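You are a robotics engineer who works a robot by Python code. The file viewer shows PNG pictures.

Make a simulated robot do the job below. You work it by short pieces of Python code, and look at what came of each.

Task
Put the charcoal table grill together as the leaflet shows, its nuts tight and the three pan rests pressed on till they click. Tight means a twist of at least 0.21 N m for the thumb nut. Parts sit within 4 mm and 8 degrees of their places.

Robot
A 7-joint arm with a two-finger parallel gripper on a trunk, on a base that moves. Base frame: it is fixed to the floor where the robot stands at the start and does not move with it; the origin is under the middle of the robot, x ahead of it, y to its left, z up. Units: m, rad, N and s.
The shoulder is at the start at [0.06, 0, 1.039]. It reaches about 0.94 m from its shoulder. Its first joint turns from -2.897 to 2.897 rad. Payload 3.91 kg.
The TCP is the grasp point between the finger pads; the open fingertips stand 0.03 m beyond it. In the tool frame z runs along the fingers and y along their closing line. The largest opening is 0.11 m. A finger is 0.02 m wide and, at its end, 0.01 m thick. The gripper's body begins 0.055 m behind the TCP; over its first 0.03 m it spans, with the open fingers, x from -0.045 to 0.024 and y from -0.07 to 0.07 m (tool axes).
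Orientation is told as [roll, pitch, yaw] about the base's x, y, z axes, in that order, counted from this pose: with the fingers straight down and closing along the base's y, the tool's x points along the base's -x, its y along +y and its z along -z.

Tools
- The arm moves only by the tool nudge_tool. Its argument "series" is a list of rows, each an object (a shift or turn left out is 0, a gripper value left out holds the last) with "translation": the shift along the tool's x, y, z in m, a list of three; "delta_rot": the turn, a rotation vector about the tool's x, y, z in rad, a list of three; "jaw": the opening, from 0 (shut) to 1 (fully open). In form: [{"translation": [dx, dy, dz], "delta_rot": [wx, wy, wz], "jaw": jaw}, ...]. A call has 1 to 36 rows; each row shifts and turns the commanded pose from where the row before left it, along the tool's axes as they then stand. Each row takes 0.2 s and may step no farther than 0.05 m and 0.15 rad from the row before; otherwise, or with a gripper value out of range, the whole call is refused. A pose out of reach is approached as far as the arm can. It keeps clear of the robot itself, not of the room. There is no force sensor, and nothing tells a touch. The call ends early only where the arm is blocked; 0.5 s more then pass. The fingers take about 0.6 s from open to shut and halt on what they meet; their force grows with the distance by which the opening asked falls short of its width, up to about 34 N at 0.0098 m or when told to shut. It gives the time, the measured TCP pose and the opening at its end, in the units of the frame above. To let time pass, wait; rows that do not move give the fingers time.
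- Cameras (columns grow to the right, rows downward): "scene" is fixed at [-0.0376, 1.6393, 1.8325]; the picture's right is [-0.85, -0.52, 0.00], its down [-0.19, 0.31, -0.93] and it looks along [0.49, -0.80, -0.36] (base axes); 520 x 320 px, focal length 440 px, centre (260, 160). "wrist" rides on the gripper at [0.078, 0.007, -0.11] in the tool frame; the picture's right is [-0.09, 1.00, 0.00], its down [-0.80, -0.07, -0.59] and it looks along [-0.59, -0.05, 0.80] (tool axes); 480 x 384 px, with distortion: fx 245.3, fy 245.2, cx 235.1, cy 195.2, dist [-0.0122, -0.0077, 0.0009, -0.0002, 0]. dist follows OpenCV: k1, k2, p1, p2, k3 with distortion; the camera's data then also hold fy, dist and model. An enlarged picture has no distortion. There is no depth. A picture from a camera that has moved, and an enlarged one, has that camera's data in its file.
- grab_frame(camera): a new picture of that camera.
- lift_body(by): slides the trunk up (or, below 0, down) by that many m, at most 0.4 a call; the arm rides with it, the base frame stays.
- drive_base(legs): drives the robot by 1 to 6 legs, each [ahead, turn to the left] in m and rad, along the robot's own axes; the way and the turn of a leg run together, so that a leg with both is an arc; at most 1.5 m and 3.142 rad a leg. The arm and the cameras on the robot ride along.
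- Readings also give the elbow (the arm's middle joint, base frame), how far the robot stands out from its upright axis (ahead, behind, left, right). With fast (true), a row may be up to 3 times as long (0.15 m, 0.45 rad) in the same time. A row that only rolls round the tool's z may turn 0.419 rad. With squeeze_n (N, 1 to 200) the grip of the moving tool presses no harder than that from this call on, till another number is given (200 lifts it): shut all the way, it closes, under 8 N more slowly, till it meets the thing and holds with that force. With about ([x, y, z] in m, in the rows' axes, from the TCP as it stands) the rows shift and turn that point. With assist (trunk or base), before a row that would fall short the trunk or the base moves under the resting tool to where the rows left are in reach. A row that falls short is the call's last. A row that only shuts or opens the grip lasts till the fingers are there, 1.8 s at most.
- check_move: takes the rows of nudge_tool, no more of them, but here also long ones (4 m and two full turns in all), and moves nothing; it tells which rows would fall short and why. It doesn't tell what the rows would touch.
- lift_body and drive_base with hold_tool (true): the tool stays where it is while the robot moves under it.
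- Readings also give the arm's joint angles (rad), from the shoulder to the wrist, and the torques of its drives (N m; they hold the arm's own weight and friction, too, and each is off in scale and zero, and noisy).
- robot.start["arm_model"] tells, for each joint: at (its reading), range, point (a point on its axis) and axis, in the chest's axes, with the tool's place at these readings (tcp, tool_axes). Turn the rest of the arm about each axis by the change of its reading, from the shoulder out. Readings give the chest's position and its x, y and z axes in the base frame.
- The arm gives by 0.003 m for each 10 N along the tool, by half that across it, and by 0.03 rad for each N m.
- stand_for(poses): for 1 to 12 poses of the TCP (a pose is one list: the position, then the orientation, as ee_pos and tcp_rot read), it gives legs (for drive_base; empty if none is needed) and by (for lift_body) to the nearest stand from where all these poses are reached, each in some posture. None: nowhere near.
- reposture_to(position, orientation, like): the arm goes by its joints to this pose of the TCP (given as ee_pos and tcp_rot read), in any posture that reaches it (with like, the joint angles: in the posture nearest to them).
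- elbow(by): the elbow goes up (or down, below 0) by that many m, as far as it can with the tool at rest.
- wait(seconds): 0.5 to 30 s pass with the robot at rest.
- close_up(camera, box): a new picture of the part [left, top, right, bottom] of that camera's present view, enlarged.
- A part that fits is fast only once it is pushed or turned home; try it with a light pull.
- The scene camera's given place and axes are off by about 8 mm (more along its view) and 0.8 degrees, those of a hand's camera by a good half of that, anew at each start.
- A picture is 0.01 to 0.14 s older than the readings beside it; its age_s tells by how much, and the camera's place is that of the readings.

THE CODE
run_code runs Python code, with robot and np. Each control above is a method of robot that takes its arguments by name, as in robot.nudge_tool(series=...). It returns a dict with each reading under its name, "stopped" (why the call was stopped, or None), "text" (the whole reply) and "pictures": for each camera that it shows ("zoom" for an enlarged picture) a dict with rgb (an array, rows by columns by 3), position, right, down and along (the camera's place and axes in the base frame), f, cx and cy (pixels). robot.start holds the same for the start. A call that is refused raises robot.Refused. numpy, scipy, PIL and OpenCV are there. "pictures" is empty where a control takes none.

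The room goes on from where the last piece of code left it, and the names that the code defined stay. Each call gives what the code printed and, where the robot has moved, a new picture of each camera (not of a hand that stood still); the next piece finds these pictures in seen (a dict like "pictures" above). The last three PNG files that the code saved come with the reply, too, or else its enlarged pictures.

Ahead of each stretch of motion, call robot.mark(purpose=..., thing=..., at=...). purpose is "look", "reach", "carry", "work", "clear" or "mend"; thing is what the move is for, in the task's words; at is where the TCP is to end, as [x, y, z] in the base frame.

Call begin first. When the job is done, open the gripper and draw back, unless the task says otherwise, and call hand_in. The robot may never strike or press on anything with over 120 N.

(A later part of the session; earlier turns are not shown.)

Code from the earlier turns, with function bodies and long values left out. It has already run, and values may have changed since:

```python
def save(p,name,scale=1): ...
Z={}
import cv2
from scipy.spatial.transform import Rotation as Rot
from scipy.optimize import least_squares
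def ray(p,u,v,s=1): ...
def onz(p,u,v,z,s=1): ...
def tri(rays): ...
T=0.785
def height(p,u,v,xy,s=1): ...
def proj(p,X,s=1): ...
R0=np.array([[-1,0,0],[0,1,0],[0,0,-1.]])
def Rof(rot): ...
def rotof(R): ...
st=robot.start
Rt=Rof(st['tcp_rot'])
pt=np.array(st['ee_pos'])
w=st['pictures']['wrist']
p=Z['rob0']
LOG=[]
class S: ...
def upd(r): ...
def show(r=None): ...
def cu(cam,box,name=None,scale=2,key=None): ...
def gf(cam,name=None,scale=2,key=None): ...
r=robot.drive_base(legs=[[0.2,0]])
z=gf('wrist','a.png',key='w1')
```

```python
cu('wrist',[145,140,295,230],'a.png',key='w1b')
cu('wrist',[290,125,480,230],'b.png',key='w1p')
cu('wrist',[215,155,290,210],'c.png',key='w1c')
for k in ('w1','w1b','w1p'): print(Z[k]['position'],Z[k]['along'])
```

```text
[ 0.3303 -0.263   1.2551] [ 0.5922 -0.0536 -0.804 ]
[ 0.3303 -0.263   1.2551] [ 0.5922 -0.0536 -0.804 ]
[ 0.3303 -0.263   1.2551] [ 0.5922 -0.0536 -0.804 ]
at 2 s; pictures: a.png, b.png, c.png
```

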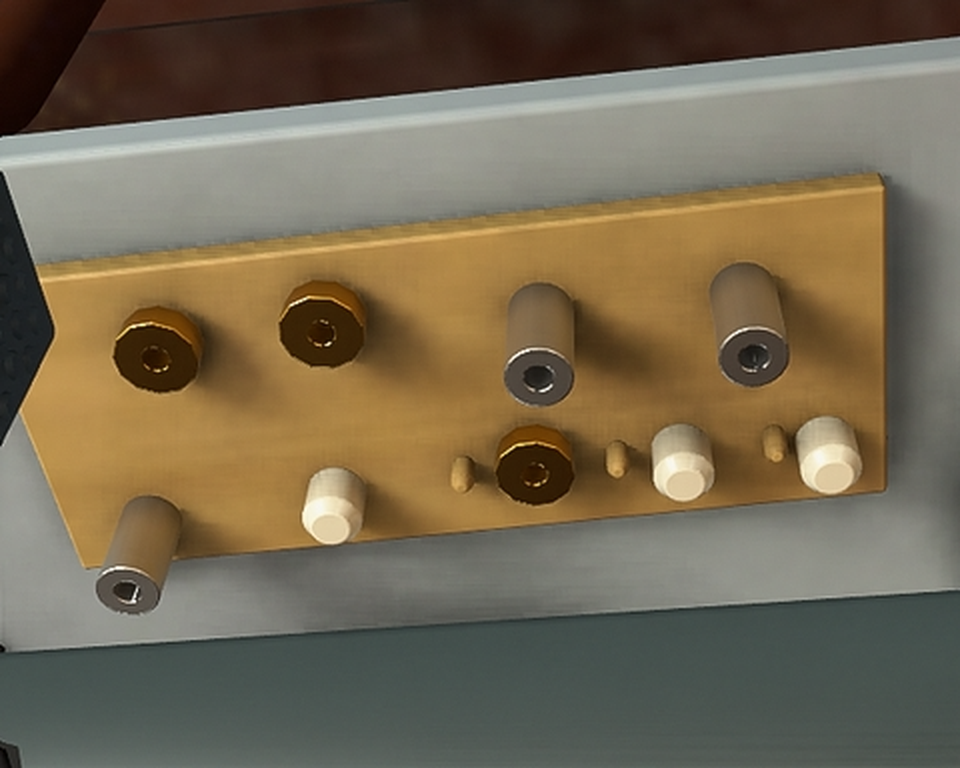

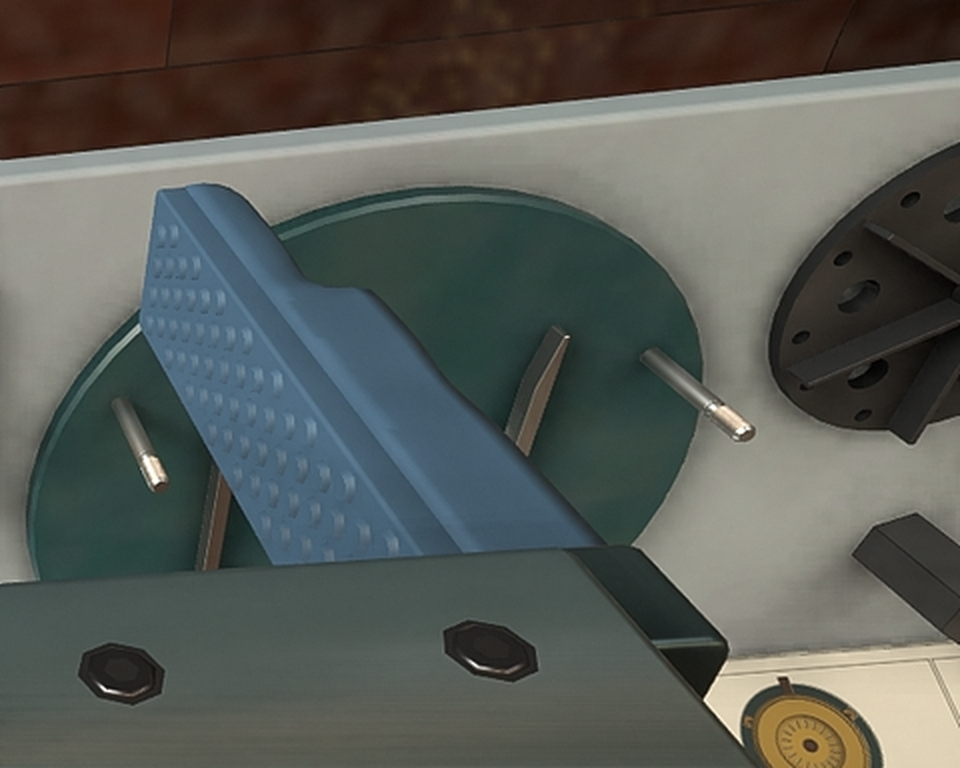

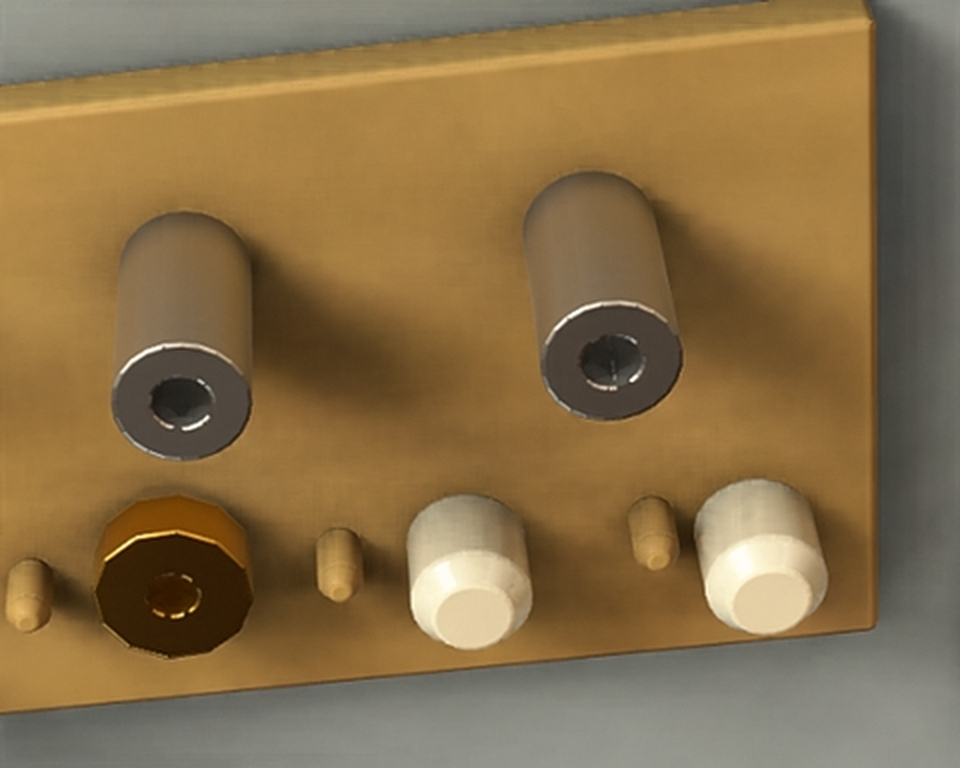

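```python
for k in Z:
    if 'cam' not in Z[k]: Z[k]['cam']='wrist' if k in ('w0','fL','fR','fing0') else 'scene'
def orth(M):
    U,_,Vt=np.linalg.svd(M); return U@Vt
def camR(z): return orth(np.array([z['right'],z['down'],z['along']]).T)
MP=np.array([0.078,0.007,-0.11]); MR=orth(np.array([[-0.0875,0.9962,0.0015],[-0.801,-0.0693,-0.5947],[-0.592,-0.0535,0.804]]).T)
SP=np.array(Z['board']['position']); SR=camR(Z['board'])
def toolpose(z):
    R1=camR(z)@MR.T; R=orth(R1+z['tR']); p1=z['position']-R@MP
    return (p1+z['tp'])/2,R
def skey(z): return tuple(np.round(z['position'],4))
def rv(v): return Rot.from_rotvec(v).as_matrix()
def norm_uv(z,u,v,s=2):
    u=(u+.5)/s; v=(v+.5)/s
    if 'dist' in z:
        K=np.array([[z['f'],0,z['cx']],[0,z.get('fy',z['f']),z['cy']],[0,0,1]])
        return cv2.undistortPoints(np.array([[[u,v]]],float),K,np.array(z['dist']))[0,0]
    return np.array([(u-z['cx'])/z['f'],(v-z['cy'])/z['f']])
OBS=[]; TOBS=[]
def ob(key,sig=1.5,**pts):
    global OBS
    for n,(u,v) in pts.items():
        OBS[:]=[o for o in OBS if not(o[0]==key and o[1]==n)]
        OBS.append((key,n,norm_uv(Z[key],u,v),sig/2/Z[key]['f']))
def tob(key,X,uv,sig=3): TOBS.append((key,np.array(X),norm_uv(Z[key],*uv),sig/2/Z[key]['f']))
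CAL=dict(m=np.zeros(6),s=np.zeros(6),st={},P={})
SAMEZ=[['sp1','sp2','sp3'],['n1','n2','n3'],['r1','r2','r3'],['s1t','s2t','s3t'],['s1b','s2b','s3b']]
SAMEXY=[['s1t','s1b'],['s2t','s2b'],['s3t','s3b']]
def campose(z,m=None,s=None,d=None):
    m=CAL['m'] if m is None else m; s=CAL['s'] if s is None else s
    if z['cam']=='scene': return SP+SR@s[:3],SR@rv(s[3:])
    p,R=tpose(z,d)
    return p+R@(MP+m[:3]),R@MR@rv(m[3:])
def tpose(z,d=None):
    if '_tp' not in z: z['_tp']=toolpose(z)
    p,R=z['_tp']
    if d is None: d=CAL['st'].get(skey(z),np.zeros(6))
    return p+d[:3],rv(d[3:])@R
def ray(z,u,v,s=2):
    o,R=campose(z); d=R@np.r_[norm_uv(z,u,v,s),1]; return o,d/np.linalg.norm(d)
def onz(z,u,v,h,s=2):
    o,d=ray(z,u,v,s); return o+d*(h-o[2])/d[2]
def height(p,u,v,xy,s=2):
    o,d=ray(p,u,v,s); t=np.dot(np.array(xy)[:2]-o[:2],d[:2])/np.dot(d[:2],d[:2]); return o[2]+t*d[2]
def proj(z,X,s=2):
    o,R=campose(z); c=(np.array(X)-o)@R
    return np.stack([(z['f']*c[...,0]/c[...,2]+z['cx'])*s-.5,(z.get('fy',z['f'])*c[...,1]/c[...,2]+z['cy'])*s-.5],-1)
def bundle(verbose=True):
    from scipy.sparse import lil_matrix
    cnt={}
    for o in OBS: cnt.setdefault(o[1],set()).add(skey(Z[o[0]]))
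    names=[n for n in cnt if len(cnt[n])>=2]
    obs=[o for o in OBS if o[1] in names]
    sts=sorted({skey(Z[o[0]]) for o in obs if Z[o[0]]['cam']=='wrist'})
    P0=[]
    for n in names:
        rs=[]
        for o in obs:
            if o[1]==n:
                c,R=campose(Z[o[0]]); d=R@np.r_[o[2],1]; rs.append((c,d/np.linalg.norm(d)))
        P0.append(tri(rs)[0])
    x0=np.r_[CAL['m'],CAL['s'],np.concatenate([CAL['st'].get(k,np.zeros(6)) for k in sts]),np.ravel(P0)]
    ns=len(sts); keys=sorted({o[0] for o in obs}); ni={n:i for i,n in enumerate(names)}
    G={k:([ni[o[1]] for o in obs if o[0]==k],np.array([o[2] for o in obs if o[0]==k]),np.array([o[3] for o in obs if o[0]==k])) for k in keys}
    def f(x,det=False):
        m,s=x[:6],x[6:12]; D=x[12:12+6*ns].reshape(-1,6); P=x[12+6*ns:].reshape(-1,3)
        res=[m/np.r_[[.004]*3,[.008]*3],s/np.r_[.008,.008,.02,[.014]*3],(D/np.r_[[.0006]*3,[.001]*3]).ravel()]
        out={}
        for k in keys:
            z=Z[k]; c,R=campose(z,m,s,D[sts.index(skey(z))] if z['cam']=='wrist' else None)
            idx,uv,sg=G[k]; C=(P[idx]-c)@R; e=(C[:,:2]/C[:,2:]-uv)/sg[:,None]; res.append(e.ravel()); out[k]=e
        Rm=MR@rv(m[3:])
        te=[]
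        for k,X,uv,sg in TOBS:
            C=(X-MP-m[:3])@Rm; te.append((C[:2]/C[2]-uv)/sg)
        res+=te
        for g in SAMEZ:
            i=[ni[n] for n in g if n in ni]
            if len(i)>1: res.append((P[i,2]-P[i,2].mean())/.0002)
        for g in SAMEXY:
            if all(n in ni for n in g): res.append((P[ni[g[0]],:2]-P[ni[g[1]],:2])/.0002)
        if det: return out,te
        return np.concatenate(res)
    sol=least_squares(f,x0,x_scale=0.001,loss='soft_l1',f_scale=2); x=sol.x
    CAL['m'],CAL['s']=x[:6],x[6:12]
    for i,k in enumerate(sts): CAL['st'][k]=x[12+6*i:18+6*i]
    P=x[12+6*ns:].reshape(-1,3); cov=np.linalg.inv(sol.jac.T@sol.jac); sd=np.sqrt(np.diag(cov))
    for n in names: CAL['P'][n]=P[ni[n]]
    out,te=f(x,True)
    print('cost',round(sol.cost,1),'n',len(sol.fun)-len(x)); print('mount',x[:6],sd[:6]); print('scene',x[6:12],sd[6:12])
    if verbose:
        for k in keys:
            bad=[(names[i],np.round(e,1)) for i,e in zip(G[k][0],out[k]) if np.abs(e).max()>2]
            if bad: print(k,bad)
        print('tool',np.round(te,1).tolist())
        for k in sts: print('st',k,CAL['st'][k])
        for n in names: print(n,P[ni[n]],sd[12+6*ns+3*ni[n]:][:3])
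tob('fL',[.01,-.055,.03],(711,129),4); tob('fL',[-.01,-.055,.03],(779,323),4); tob('fR',[.01,.055,.03],(183,138),4); tob('fR',[-.01,.055,.03],(156,346),4)
ob('board',sp1=(540,73),sp2=(594,280),sp3=(527,359),n1=(720,208),n2=(680,272),n3=(439,299),r1=(485,195),r2=(373,336),r3=(311,395))
ob('board',sig=3,bc1=(208,467),bc2=(567,553),bc4=(505,137),s2t=(289,413),s2b=(281,586))
ob('plate',sig=2,s1t=(187,102),s1b=(186,248),s2t=(801,100),s2b=(794,248),s3t=(551,372),s3b=(546,529),u4=(654,458))
ob('w1b',sp1=(128,591),sp2=(538,377),sp3=(753,356),n1=(155,358),n2=(321,332),n3=(535,474),r1=(332,526),r2=(684,485),r3=(831,478))
ob('w1b',sig=3,bc1=(885,489),bc2=(884,186),bc4=(85,569))
ob('w1p',sig=2,s2t=(160,485),s2b=(120,404),s3t=(746,434),s3b=(650,356),u4=(569,336),g1=(910,199),g2=(842,258),g3=(800,337),g4=(863,415))
ob('s_grate',sig=2,gt=(532,112),g5=(604,491),g6=(750,443),g1=(794,283),g2=(575,172),g3=(449,169),g4=(247,272))
ob('w0',sig=2,gt=(789,333),g5=(852,177),g6=(800,149),g1=(640,188))
OBS[:]=[o for o in OBS if o[1] not in('g1','g2','g3','g4')]
for n,uv in dict(g1=(910,199),g2=(842,258),g3=(800,337),g4=(863,415)).items(): print(n,proj(Z['s_grate'],onz(Z['w1p'],*uv,.791)))
for uv in [(640,188),(732,152)]: print(proj(Z['s_grate'],onz(Z['w0'],*uv,.791)))
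bundle()
```

```text
g1 [814.8415 293.5686]
g2 [742.3424 227.1244]
g3 [592.48  176.051]
g4 [321.0761 215.7597]
[799.5657 283.9296]
[814.1384 382.737 ]
cost 9.4 n 49
mount [-0.0037  0.0001 -0.0006 -0.0011  0.005   0.001 ] [0.0008 0.0009 0.0006 0.0056 0.005  0.0028]
scene [ 0.0011  0.004  -0.0038  0.0092  0.0059  0.0056] [0.0069 0.0065 0.0142 0.0029 0.0031 0.0047]
tool [[0.2, -1.0], [0.3, 1.6], [0.0, -1.4], [-0.5, 1.2]]
st (np.float64(0.1327), np.float64(-0.2621), np.float64(1.2528)) [ 0.     -0.      0.0001  0.0001 -0.0001 -0.    ]
st (np.float64(0.3303), np.float64(-0.263), np.float64(1.2551)) [-0.      0.     -0.0001  0.      0.0002  0.    ]
sp1 [ 0.6821 -0.4475  0.8474] [0.0033 0.0029 0.0039]
sp2 [ 0.6058 -0.2966  0.8474] [0.0026 0.0018 0.0039]
sp3 [ 0.604  -0.2293  0.8474] [0.0025 0.0017 0.0039]
n1 [ 0.604  -0.4237  0.8224] [0.0028 0.0027 0.0042]
n2 [ 0.5988 -0.3673  0.8224] [0.0027 0.0023 0.0042]
n3 [ 0.6627 -0.304   0.8225] [0.003  0.0021 0.0042]
r1 [ 0.6743 -0.3765  0.8295] [0.0031 0.0024 0.0041]
r2 [ 0.6666 -0.2526  0.8296] [0.0029 0.002  0.004 ]
r3 [ 0.668  -0.2021  0.8295] [0.0029 0.002  0.004 ]
bc1 [ 0.6937 -0.1791  0.8059] [0.0031 0.0023 0.0043]
bc2 [ 0.5702 -0.1833  0.8063] [0.0025 0.002  0.0042]
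bc4 [ 0.7056 -0.4801  0.8041] [0.0038 0.0038 0.0048]
s2t [ 0.6406 -0.1134  0.8688] [0.0026 0.0022 0.0037]
s2b [ 0.6405 -0.1134  0.8077] [0.0027 0.0022 0.0041]
s3t [0.6357 0.1133 0.8687] [0.0027 0.0034 0.0037]
s3b [0.6357 0.1133 0.8078] [0.0027 0.0034 0.0041]
u4 [0.6164 0.0675 0.8179] [0.0027 0.0032 0.004 ]
gt [0.6175 0.2399 0.858 ] [0.0029 0.0042 0.0043]
g5 [0.5749 0.2881 0.8031] [0.003  0.0044 0.0046]
g6 [0.5551 0.256  0.8034] [0.0028 0.0042 0.0045]
at 2 s; pictures: none, as the robot has not moved
```

```python
from scipy.spatial.transform import Slerp
class C: pass
C.p=S.p.copy(); C.R=S.R.copy(); C.jaw=1.0
def Ry(yaw,pitch=0,roll=0): return Rof([roll,pitch,yaw])
def plan(wps,v=0.04,w=0.13,ease=True):
    """wps: list of (p,R,jaw[,v]); returns poses per row"""
    out=[]; p0,Ra,j0=C.p.copy(),C.R.copy(),C.jaw
    for i,wp in enumerate(wps):
        p1=p0 if wp[0] is None else np.array(wp[0],float); Rb=Ra if wp[1] is None else wp[1]; j1=j0 if wp[2] is None else wp[2]
        vv=wp[3] if len(wp)>3 else v
        r=Rot.from_matrix(Ra.T@Rb).as_rotvec()
        n=max(1,int(np.ceil(max(np.linalg.norm(p1-p0)/vv,np.linalg.norm(r)/w)-1e-6)))
        ts=list(np.arange(1,n+1)/n)
        if ease and n>=3:
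            if i==0: ts=[0.4/n]+list(np.linspace(0.4/n,1,n+1)[1:]) 
            if i==len(wps)-1: ts=ts[:-1]+[ts[-2]+(1-ts[-2])*0.7,1.0]
        for t in ts: out.append((p0+(p1-p0)*t,Ra@rv(r*t),j0+(j1-j0)*min(1,t*1.5)))
        p0,Ra,j0=p1,Rb,j1
    return out
def rows_of(poses):
    rows=[]; p,R,j=C.p,C.R,C.jaw
    for q,Q,jj in poses:
        row={'translation':(R.T@(q-p)).tolist(),'delta_rot':Rot.from_matrix(R.T@Q).as_rotvec().tolist()}
        if abs(jj-j)>1e-9: row['jaw']=float(jj)
        rows.append(row); p,R,j=q,Q,jj
    return rows
def run(poses,quiet=False,**kw):
    for i in range(0,len(poses),36):
        ch=poses[i:i+36]
        r=robot.nudge_tool(series=rows_of(ch),**kw); upd(r)
        C.p,C.R,C.jaw=ch[-1][0].copy(),ch[-1][1].copy(),ch[-1][2]
        if r['stopped']: print('STOPPED',r['text']); raise RuntimeError('stopped')
    if not quiet:
        show(); print('  err mm',(S.p-C.p)*1000,'mrad',Rot.from_matrix(S.R@C.R.T).as_rotvec()*1000)
    return r
def go(wps,v=0.04,w=0.13,quiet=False,**kw): return run(plan(wps,v,w),quiet,**kw)
def chk(wps,v=0.04,w=0.13):
    ps=plan(wps,1.0,3.0,False); r=robot.check_move(series=rows_of(ps)); print(r['text']); return r
p,R=tpose(Z['w1']); C.p=p; C.R=R
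go([([0.604,-0.229,0.96],Ry(0),0.45)])
cu('wrist',[130,40,370,232],'a.png',key='w2'); cu('wrist',[300,30,480,200],'b.png',key='w2p')
```

```text
t 4.0 p [0.6025, -0.2294, 0.9563] rot [0.001, 0.001, -0.001] gap 0.0492 stopped None
  q [0.164, 0.332, -0.487, 2.087, 0.22, 0.773, -0.787] tau [0.06, -14.21, -0.85, -5.47, 0.02, -0.01, -0.15] base [0.1969, -0.0021, -0.002] chest [0.1953, -0.0005, 1.039]
  err mm [-1.5 -0.4 -3.7] mrad [ 1.0005  0.9995 -1.0005]
at 4 s; pictures: scene, wrist, a.png, b.png
```

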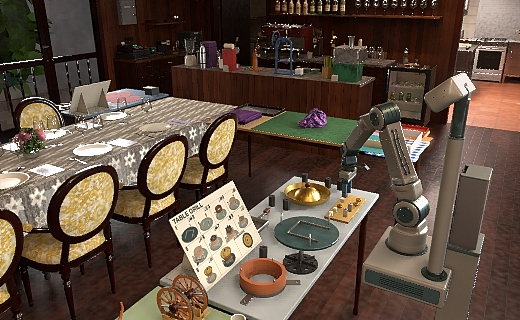

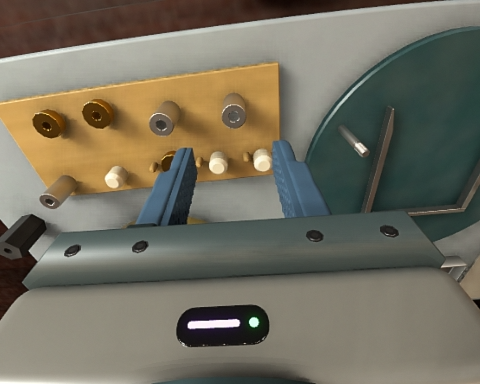

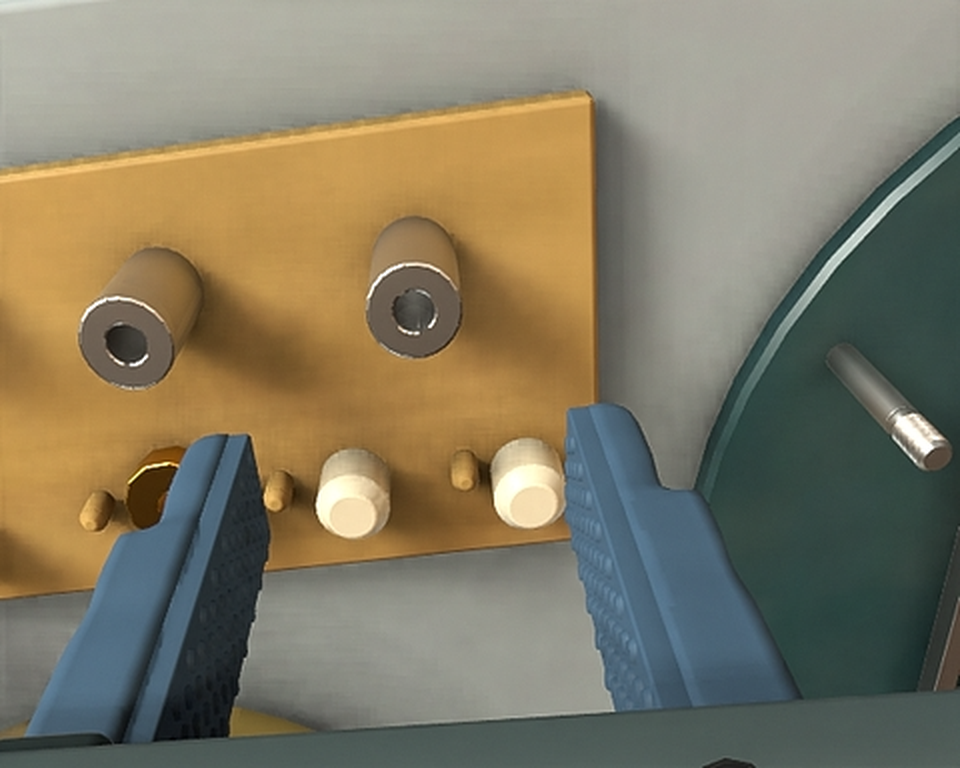

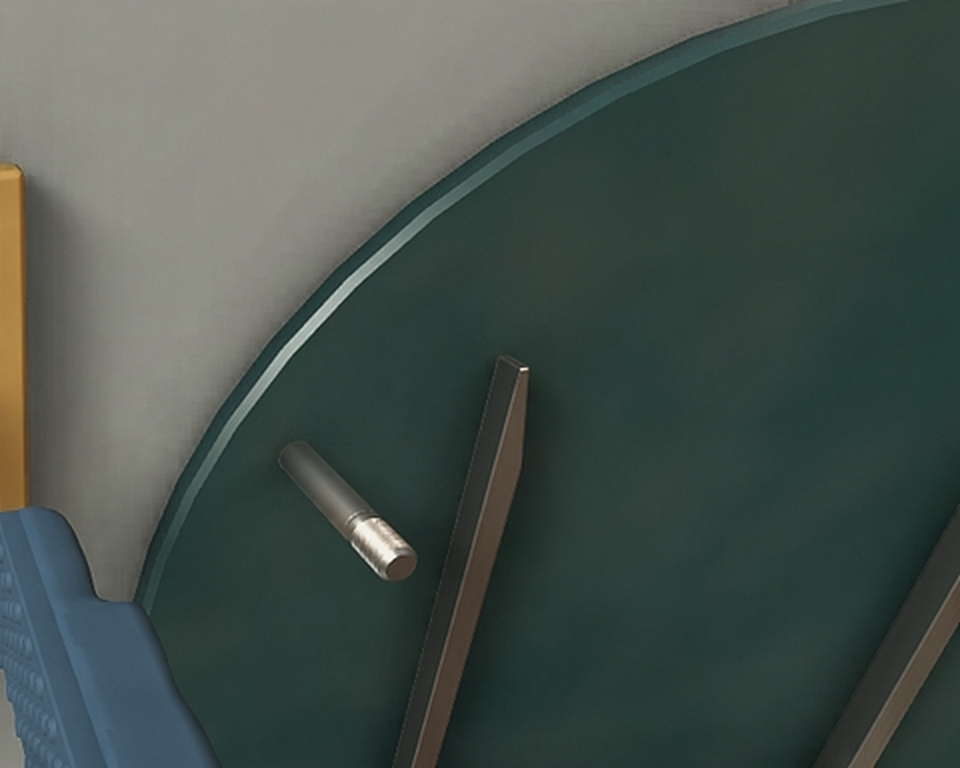

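```python
AM=robot.start['arm_model']
def fk(q,chest,axes):
    R=np.eye(3); t=np.zeros(3)
    for i in range(7):
        a=np.array(AM['axis'][i]); a=a/np.linalg.norm(a); pt=np.array(AM['point'][i]); Ri=rv(a*(q[i]-AM['at'][i]))
        t=t+R@(pt-Ri@pt); R=R@Ri
    A=np.array(axes).T
    return np.array(chest)+A@(R@np.array(AM['tcp'])+t), A@R@np.array(AM['tool_axes']).T
def est(z=None):
    z=z or gf('wrist'); r=S.r
    pf,Rf=fk(S.q,r['chest position'],r['chest axes'])
    R1=camR(z)@MR.T; p1=z['position']-R1@MP
    print('cmd',C.p,'ee',S.p,'cam',p1,'fk',pf); print('   rot cmd',rotof(C.R),'ee',r['tcp_rot'],'cam',rotof(R1),'fk',rotof(orth(Rf)))
est(Z['w2'])
cu('wrist',[10,80,150,230],'a.png',key='w2l'); cu('wrist',[150,80,300,200],'b.png',key='w2c'); cu('scene',[320,170,370,215],'c.png',key='s2')
```

```text
cmd [ 0.604 -0.229  0.96 ] ee [ 0.6025 -0.2294  0.9563] cam [ 0.602  -0.2304  0.957 ] fk [ 0.6016 -0.2297  0.9571]
   rot cmd [-0.  0. -0.] ee [0.001, 0.001, -0.001] cam [ 0.0025  0.0003 -0.0037] fk [ 0.001   0.0017 -0.0021]
at 4 s; pictures: a.png, b.png, c.png
```

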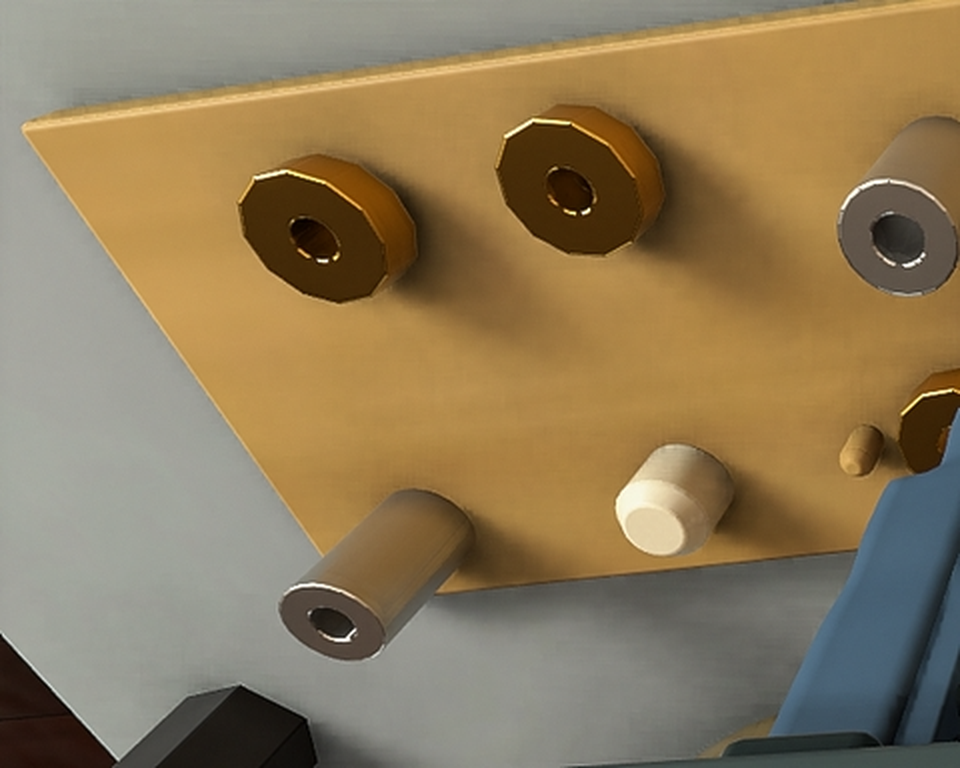

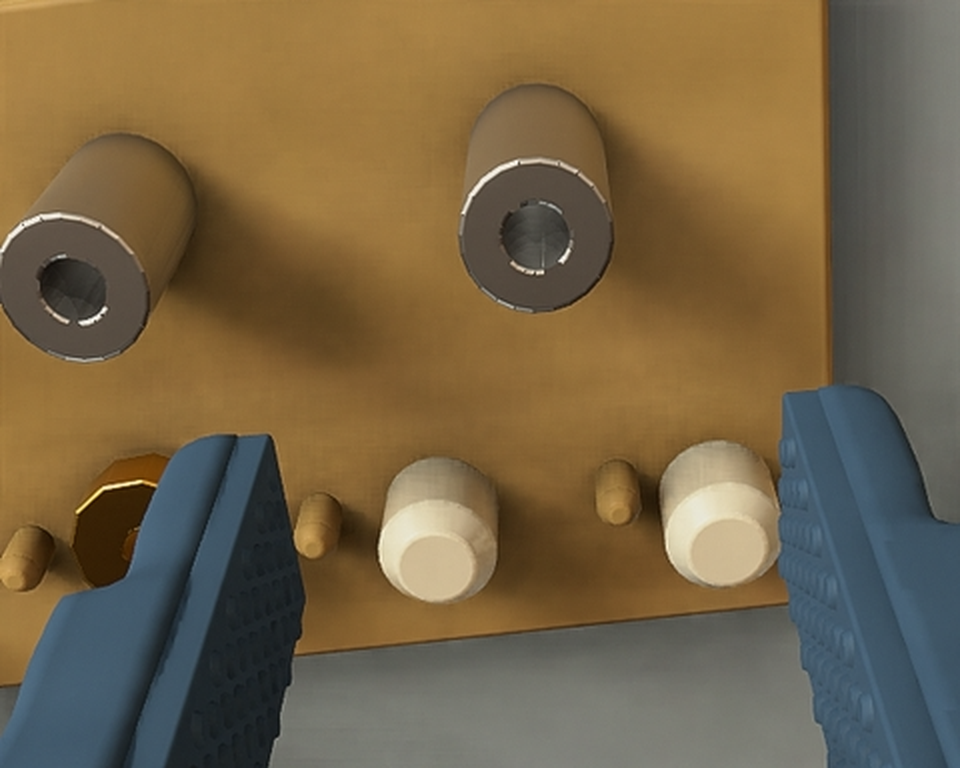

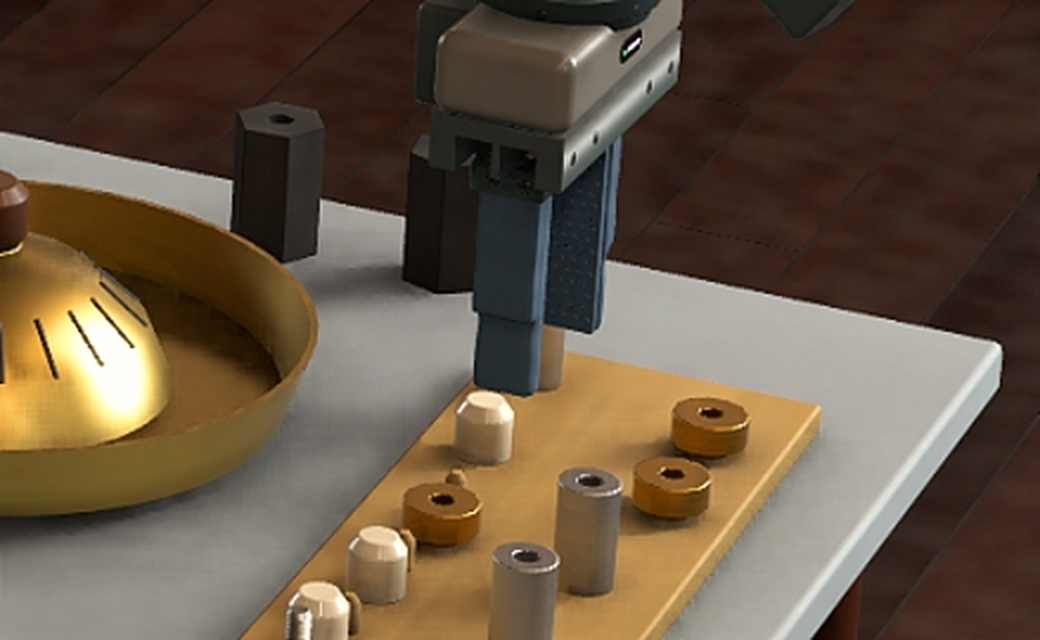

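```python
ob('w2l',sig=2,sp1=(332,622),n1=(315,239),n2=(571,189),r1=(655,530))
ob('w2l',sig=4,bc3=(24,129))
ob('board',sig=3,bc3=(835,202))
ob('w2c',sig=2.5,sp2=(73,289),sp3=(536,236),r2=(438,566),r3=(727,551))
ob('w2p',sig=2,s2t=(399,567),s2b=(294,458),u3=(526,369))
ob('plate',sig=2,u3=(798,290))
ob('w2',sig=3,bc2=(593,100))
tob('w2c',[.01,-.0246,.03],(270,435),4); tob('w2c',[.01,.0246,.03],(783,394),4)
bundle()
p,R=tpose(Z['w2c'])
for X in ([.01,-.0246,.03],[.01,.0246,.03],[.01,.0346,.03],[-.01,.0346,.03]): print(proj(Z['s2'],p+R@np.array(X)))
```

```text
cost 14.2 n 77
mount [-0.0041 -0.0001 -0.0006  0.0022  0.0059  0.0013] [0.0005 0.0005 0.0005 0.0027 0.0026 0.0024]
scene [0.0012 0.0051 0.0011 0.0093 0.0072 0.0055] [0.0062 0.0058 0.0098 0.0028 0.0028 0.0042]
tool [[0.1, -0.5], [0.2, 2.2], [0.2, -1.0], [-0.3, 1.7], [0.7, -0.8], [-1.3, -0.8]]
st (np.float64(0.1327), np.float64(-0.2621), np.float64(1.2528)) [ 0.0001 -0.      0.0002  0.0002 -0.0003 -0.0002]
st (np.float64(0.3303), np.float64(-0.263), np.float64(1.2551)) [-0.0003 -0.0001 -0.0002 -0.      0.0004 -0.0002]
st (np.float64(0.5241), np.float64(-0.2234), np.float64(1.067)) [ 0.0002  0.0001  0.     -0.      0.      0.0004]
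sp1 [ 0.6791 -0.4465  0.8478] [0.0013 0.0012 0.0014]
sp2 [ 0.6035 -0.2963  0.8477] [0.0009 0.0007 0.0014]
sp3 [ 0.6018 -0.2292  0.8477] [0.0009 0.0007 0.0014]
n1 [ 0.6016 -0.4227  0.8229] [0.0011 0.0011 0.0015]
n2 [ 0.5964 -0.3667  0.8229] [0.001  0.0009 0.0015]
n3 [ 0.6602 -0.3035  0.8229] [0.0011 0.001  0.0015]
r1 [ 0.6718 -0.3761  0.8299] [0.0012 0.001  0.0014]
r2 [ 0.664  -0.2522  0.83  ] [0.0011 0.0008 0.0014]
r3 [ 0.6655 -0.2018  0.8299] [0.0011 0.0008 0.0014]
bc1 [ 0.6912 -0.1791  0.8063] [0.0015 0.0013 0.0019]
bc2 [ 0.5686 -0.1832  0.8066] [0.001  0.0009 0.0017]
bc4 [ 0.7026 -0.4788  0.8047] [0.0019 0.0021 0.0023]
s2t [ 0.6386 -0.1137  0.8689] [0.001  0.001  0.0013]
s2b [ 0.6386 -0.1137  0.808 ] [0.001  0.001  0.0015]
s3t [0.6338 0.1127 0.8689] [0.0014 0.0017 0.0013]
s3b [0.6338 0.1127 0.8081] [0.0014 0.0017 0.0015]
u4 [0.6145 0.0671 0.8183] [0.0013 0.0016 0.0016]
gt [0.6157 0.2392 0.8582] [0.0018 0.0023 0.0018]
g5 [0.5731 0.2874 0.8036] [0.0019 0.0024 0.002 ]
g6 [0.5533 0.2554 0.804 ] [0.0018 0.0023 0.002 ]
bc3 [ 0.5789 -0.4832  0.806 ] [0.0015 0.0034 0.003 ]
u3 [ 0.6178 -0.0677  0.8178] [0.0011 0.0013 0.0015]
[594.8928 326.8206]
[543.118  379.4498]
[532.356  390.3894]
[475.8161 377.2901]
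at 4 s; pictures: none, as the robot has not moved
```

```python
def sync(z=None,rot=True):
    z=z or gf('wrist'); p,R=tpose(z); C.p=p.copy()
    if rot: C.R=R.copy()
sync(Z['w2c'])
P=CAL['P']
go([([P['sp3'][0],P['sp3'][1],0.856],Ry(0),0.36)],v=0.03)
cu('wrist',[160,110,320,230],'a.png',key='w3'); est(Z['w3']); cu('scene',[325,190,365,225],'b.png',key='s3')
```

```text
t 5.6 p [0.6021, -0.2296, 0.8574] rot [0.001, 0.001, -0.001] gap 0.0396 stopped None
  q [0.274, 0.532, -0.365, 2.145, 0.367, 0.525, -0.913] tau [-0.16, -16.57, -0.78, -4.37, -0.03, 0.05, -0.12] base [0.1969, -0.0021, -0.002] chest [0.1953, -0.0005, 1.039]
  err mm [ 0.2842 -0.3927  1.4   ] mrad [ 1.0005  0.9995 -1.0005]
cmd [ 0.6018 -0.2292  0.856 ] ee [ 0.6021 -0.2296  0.8574] cam [ 0.6021 -0.2292  0.8579] fk [ 0.6016 -0.2295  0.8581]
   rot cmd [0. 0. 0.] ee [0.001, 0.001, -0.001] cam [ 0.002   0.0024 -0.0031] fk [-0.0001  0.0023 -0.0025]
at 6 s; pictures: scene, wrist, a.png, b.png
```

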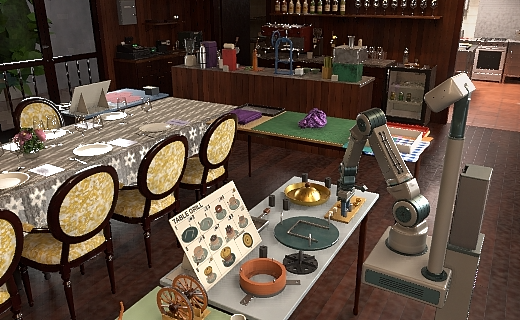

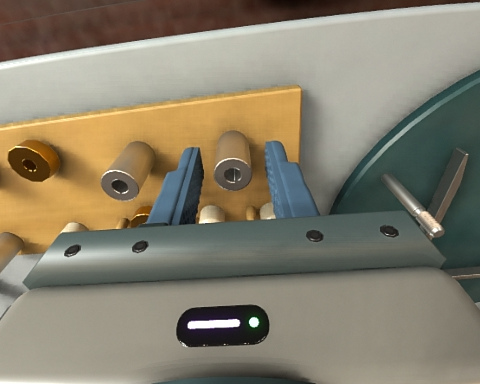

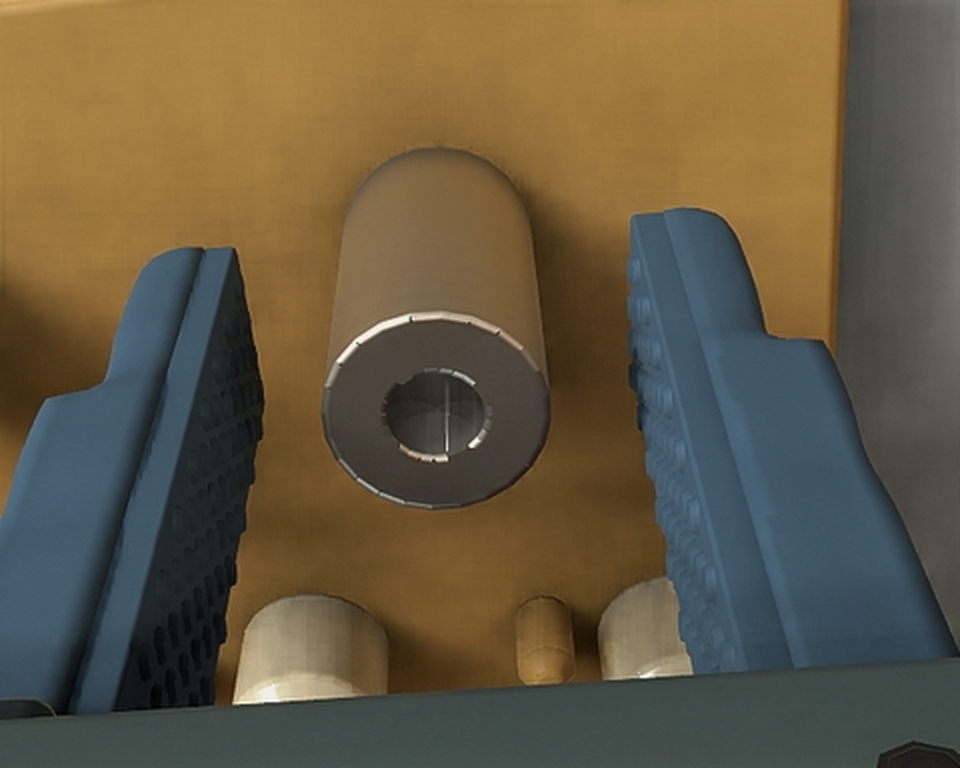

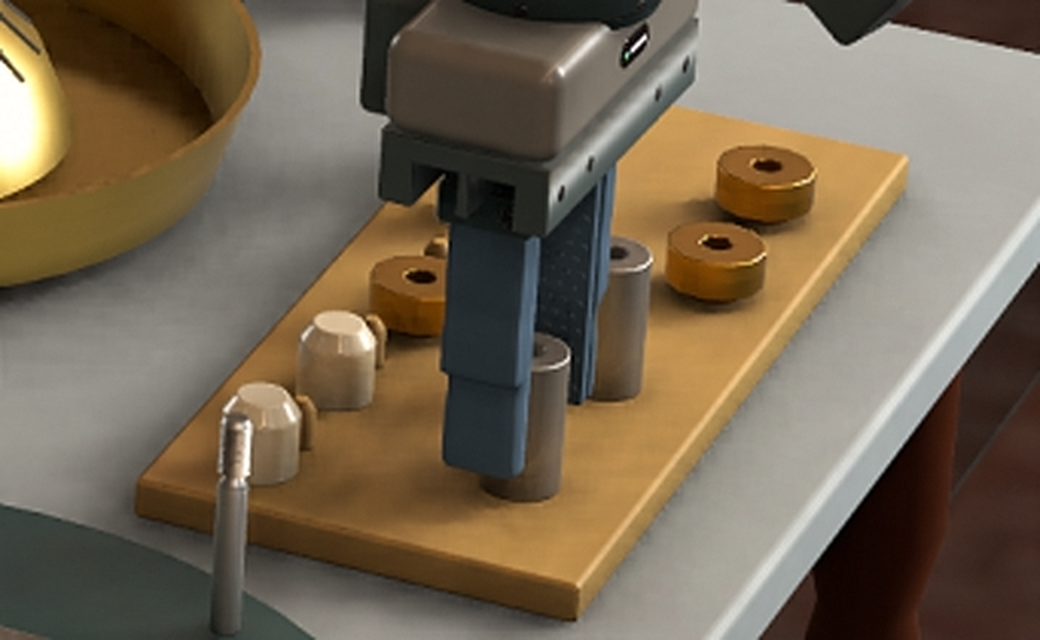

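```python
cu('wrist',[0,110,170,230],'a.png',key='w3l'); cu('wrist',[360,135,480,245],'b.png',key='w3p')
def grip(jaw,n=1,**kw):
    r=robot.nudge_tool(series=[{'jaw':jaw}]+[{}]*(n-1),**kw); upd(r); C.jaw=jaw; show(); return r
grip(0.0,squeeze_n=25)
cu('wrist',[160,110,320,230],'c.png',key='w3g'); est(Z['w3g'])
```

```text
t 7.1 p [0.6023, -0.2296, 0.8576] rot [0.001, 0.001, -0.001] gap 0.0199 stopped None
  q [0.274, 0.532, -0.365, 2.145, 0.367, 0.525, -0.913] tau [-0.28, -16.5, -1.14, -4.3, -0.05, 0.07, -0.1] base [0.1969, -0.0021, -0.002] chest [0.1952, -0.0005, 1.039]
cmd [ 0.6018 -0.2292  0.856 ] ee [ 0.6023 -0.2296  0.8576] cam [ 0.6023 -0.2292  0.8581] fk [ 0.6015 -0.2295  0.8581]
   rot cmd [0. 0. 0.] ee [0.001, 0.001, -0.001] cam [ 0.0019  0.0019 -0.0032] fk [-0.0001  0.0022 -0.0025]
at 7 s; pictures: scene, wrist, a.png, b.png, c.png
```

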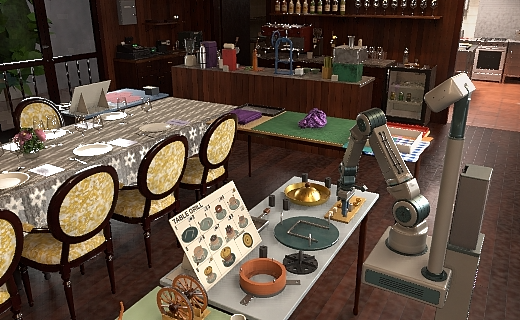

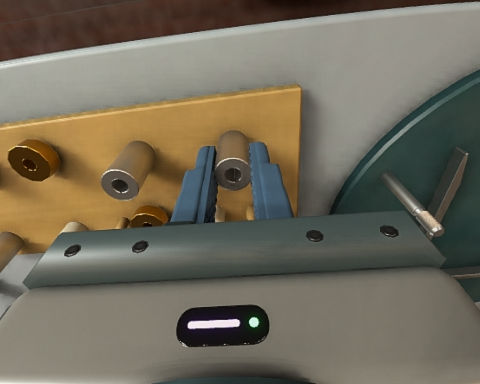

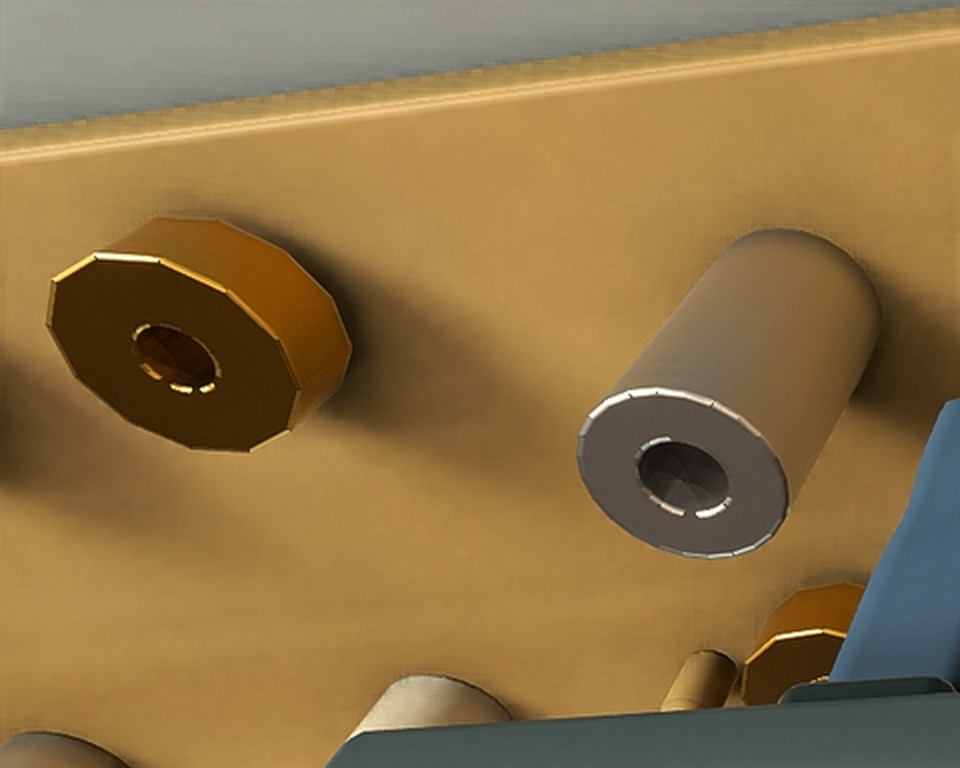

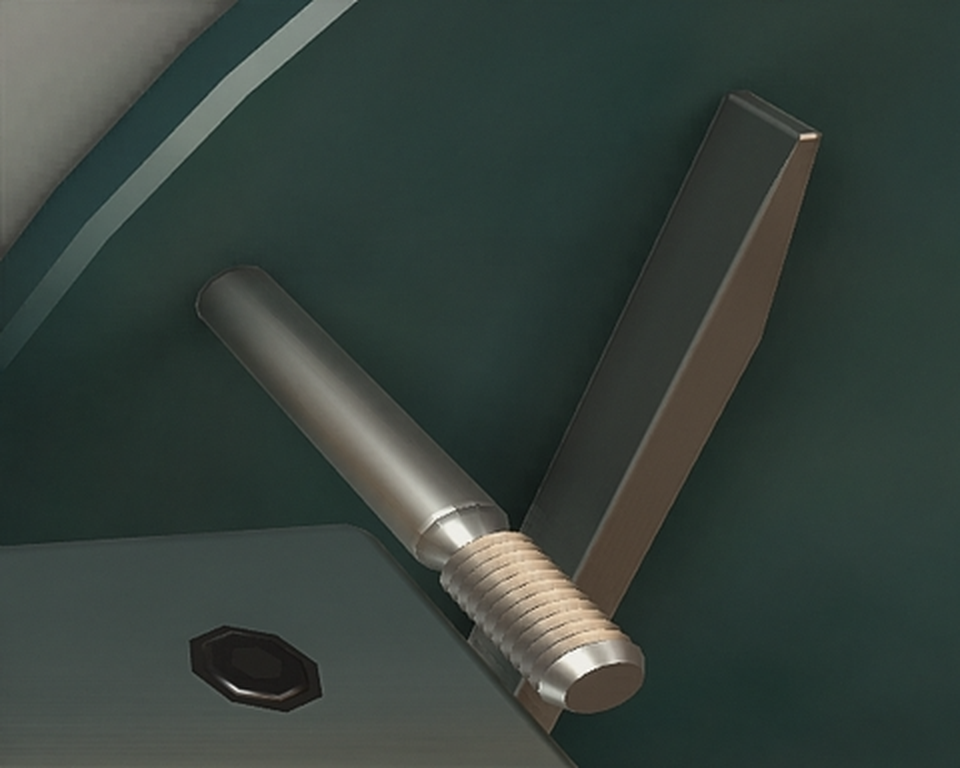

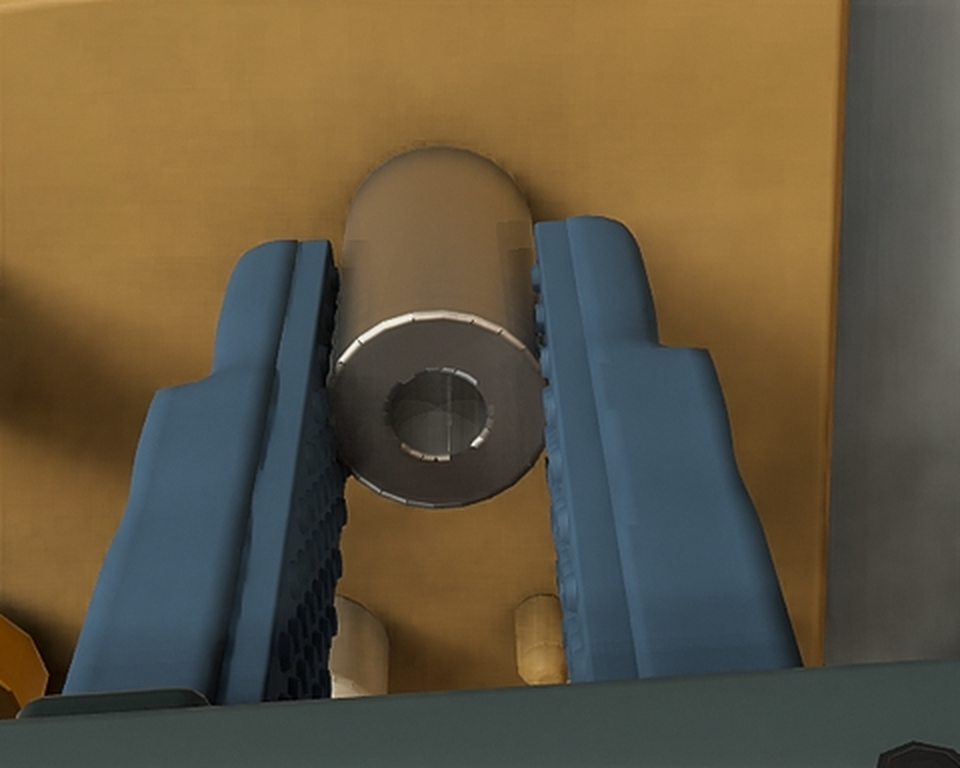

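```python
ob('w3',sig=2.5,sp3=(437,413))
ob('w3l',sig=2.5,n2=(176,358),sp2=(683,476))
ob('w3p',sig=3,s2t=(604,688),u3=(809,135))
ob('w3p',sig=6,s2b=(235,300))
tob('w3',[.01,-.0198,.03],(234,248),4); tob('w3',[.01,.0198,.03],(632,215),4)
tob('w3g',[.01,-.00995,.03],(329,240),4); tob('w3g',[.01,.00995,.03],(535,223),4)
bundle()
def intool(z,X):
    p,R=tpose(z); return R.T@(np.array(X)-p)
P=CAL['P']
print('spacer top in tool',intool(Z['w3'],P['sp3']))
def tray(z,u,v,s=2):
    Rm=MR@rv(CAL['m'][3:]); d=Rm@np.r_[norm_uv(z,u,v,s),1]; return MP+CAL['m'][:3],d/np.linalg.norm(d)
def ontz(z,u,v,h,s=2):
    o,d=tray(z,u,v,s); return o+d*(h-o[2])/d[2]
def ontx(z,u,v,h,s=2):
    o,d=tray(z,u,v,s); return o+d*(h-o[0])/d[0]
def tproj(z,X,s=2):
    c=(np.array(X)-MP-CAL['m'][:3])@(MR@rv(CAL['m'][3:]))
    return np.stack([(z['f']*c[...,0]/c[...,2]+z['cx'])*s-.5,(z['f']*c[...,1]/c[...,2]+z['cy'])*s-.5],-1)
h=intool(Z['w3'],P['sp3'])[2]
print('outer',ontz(Z['w3'],322,412,h),ontz(Z['w3'],551,405,h),'hole',ontz(Z['w3'],387,415,h),ontz(Z['w3'],487,410,h))
print('finger step',ontx(Z['w3g'],662,347,.01),ontx(Z['w3g'],708,350,.008),ontx(Z['w3g'],800,660,.008),ontx(Z['w3g'],640,250,.008))
print('stud dia',np.linalg.norm(onz(Z['w3p'],414,556,.852)-onz(Z['w3p'],507,516,.852)))
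```

```text
cost 21.7 n 97
mount [-0.004  -0.0001 -0.0002  0.0016  0.0056  0.0016] [0.0004 0.0004 0.0005 0.0021 0.0022 0.0023]
scene [0.0025 0.0045 0.0039 0.0092 0.0071 0.006 ] [0.006  0.0056 0.0091 0.0027 0.0027 0.0041]
w0 [('gt', array([-0.1,  2. ]))]
tool [[-0.1, -0.0], [0.1, 2.7], [0.6, -0.7], [0.1, 2.1], [0.7, -0.5], [-1.1, -0.5], [1.6, -0.6], [-2.2, -0.2], [1.4, -0.6], [-2.0, -0.2]]
st (np.float64(0.1327), np.float64(-0.2621), np.float64(1.2528)) [ 0.0002 -0.      0.0002  0.0002 -0.0003 -0.0003]
st (np.float64(0.3303), np.float64(-0.263), np.float64(1.2551)) [-0.0003 -0.     -0.0002  0.      0.0004 -0.0002]
st (np.float64(0.5241), np.float64(-0.2234), np.float64(1.067)) [ 0.     -0.0001  0.0002 -0.0002  0.      0.0003]
st (np.float64(0.5244), np.float64(-0.2222), np.float64(0.9681)) [ 0.0001  0.0002 -0.0002  0.0001  0.0001  0.0001]
sp1 [ 0.6787 -0.4464  0.8482] [0.001 0.001 0.001]
sp2 [ 0.6032 -0.2964  0.8482] [0.0007 0.0006 0.001 ]
sp3 [ 0.6015 -0.2294  0.8482] [0.0007 0.0005 0.001 ]
n1 [ 0.6013 -0.4225  0.8234] [0.0008 0.0009 0.0011]
n2 [ 0.5961 -0.3666  0.8234] [0.0007 0.0007 0.0011]
n3 [ 0.6599 -0.3036  0.8234] [0.0009 0.0008 0.0011]
r1 [ 0.6714 -0.3761  0.8305] [0.0009 0.0008 0.0011]
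r2 [ 0.6636 -0.2524  0.8305] [0.0008 0.0006 0.0011]
r3 [ 0.6652 -0.2021  0.8304] [0.0008 0.0006 0.0011]
bc1 [ 0.6908 -0.1794  0.8068] [0.0013 0.0012 0.0015]
bc2 [ 0.5684 -0.1835  0.8071] [0.0008 0.0008 0.0014]
bc4 [ 0.7022 -0.4787  0.8052] [0.0017 0.0019 0.002 ]
s2t [ 0.6384 -0.1142  0.8695] [0.0008 0.0007 0.0009]
s2b [ 0.6384 -0.1142  0.8087] [0.0008 0.0007 0.0011]
s3t [0.6336 0.1119 0.8694] [0.0012 0.0013 0.001 ]
s3b [0.6336 0.1119 0.8087] [0.0012 0.0013 0.0012]
u4 [0.6143 0.0663 0.8188] [0.0012 0.0012 0.0013]
gt [0.6155 0.2381 0.8588] [0.0017 0.0019 0.0015]
g5 [0.5731 0.2864 0.8042] [0.0017 0.002  0.0017]
g6 [0.5533 0.2544 0.8045] [0.0016 0.0019 0.0017]
bc3 [ 0.5787 -0.4829  0.8065] [0.0013 0.0033 0.0028]
u3 [ 0.6177 -0.0685  0.8179] [0.0008 0.001  0.0011]
spacer top in tool [ 0.0007 -0.0001  0.0093]
outer [ 0.0018 -0.011   0.0093] [0.0006 0.0107 0.0093] hole [ 0.0009 -0.0049  0.0093] [0.0006 0.0047 0.0093]
finger step [0.01   0.0204 0.0022] [0.008  0.0248 0.0045] [ 0.008   0.0248 -0.0372] [0.008  0.021  0.0256]
stud dia 0.007923776305870121
at 7 s; pictures: none, as the robot has not moved
```

```python
sync(Z['w3g'],rot=False)
robot.mark(purpose='carry',thing='spacer',at=[0.639,-0.114,0.858])
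s=P['s2t']
go([(C.p+[0,0,0.05],None,None,0.025),(C.p+[0.008,0.025,0.085],None,None),([s[0]+.0007,s[1],0.946],None,None)],v=0.035)
cu('wrist',[175,95,295,205],'a.png',key='w4'); est(Z['w4']); cu('scene',[310,185,350,230],'b.png',key='s4'); cu('wrist',[300,40,480,230],'c.png',key='w4p')
print(proj(Z['w4'],P['s2t']),proj(Z['w4'],P['s2b']),tproj(Z['w4'],[.0007,0,.0093]))
```

```text
t 9.2 p [0.6389, -0.1133, 0.9452] rot [0.001, 0.001, -0.001] gap 0.0199 stopped None
  q [-0.108, 0.312, -0.452, 2.149, 0.204, 0.723, -0.48] tau [-0.69, -14.24, -0.23, -6.15, -0.07, 0.17, -0.07] base [0.1969, -0.0021, -0.002] chest [0.1965, 0.0013, 1.0376]
  err mm [-0.1674  0.8603 -0.8   ] mrad [ 1.0005  0.9995 -1.0005]
cmd [ 0.6391 -0.1142  0.946 ] ee [ 0.6389 -0.1133  0.9452] cam [ 0.6394 -0.1137  0.9464] fk [ 0.6389 -0.1123  0.9453]
   rot cmd [0. 0. 0.] ee [0.001, 0.001, -0.001] cam [ 0.0032  0.0032 -0.0027] fk [ 0.0008  0.0023 -0.0009]
[461.1237 246.8396] [462.4461  85.5212] [466.8586 556.7977]
at 9 s; pictures: scene, wrist, a.png, b.png, c.png
```

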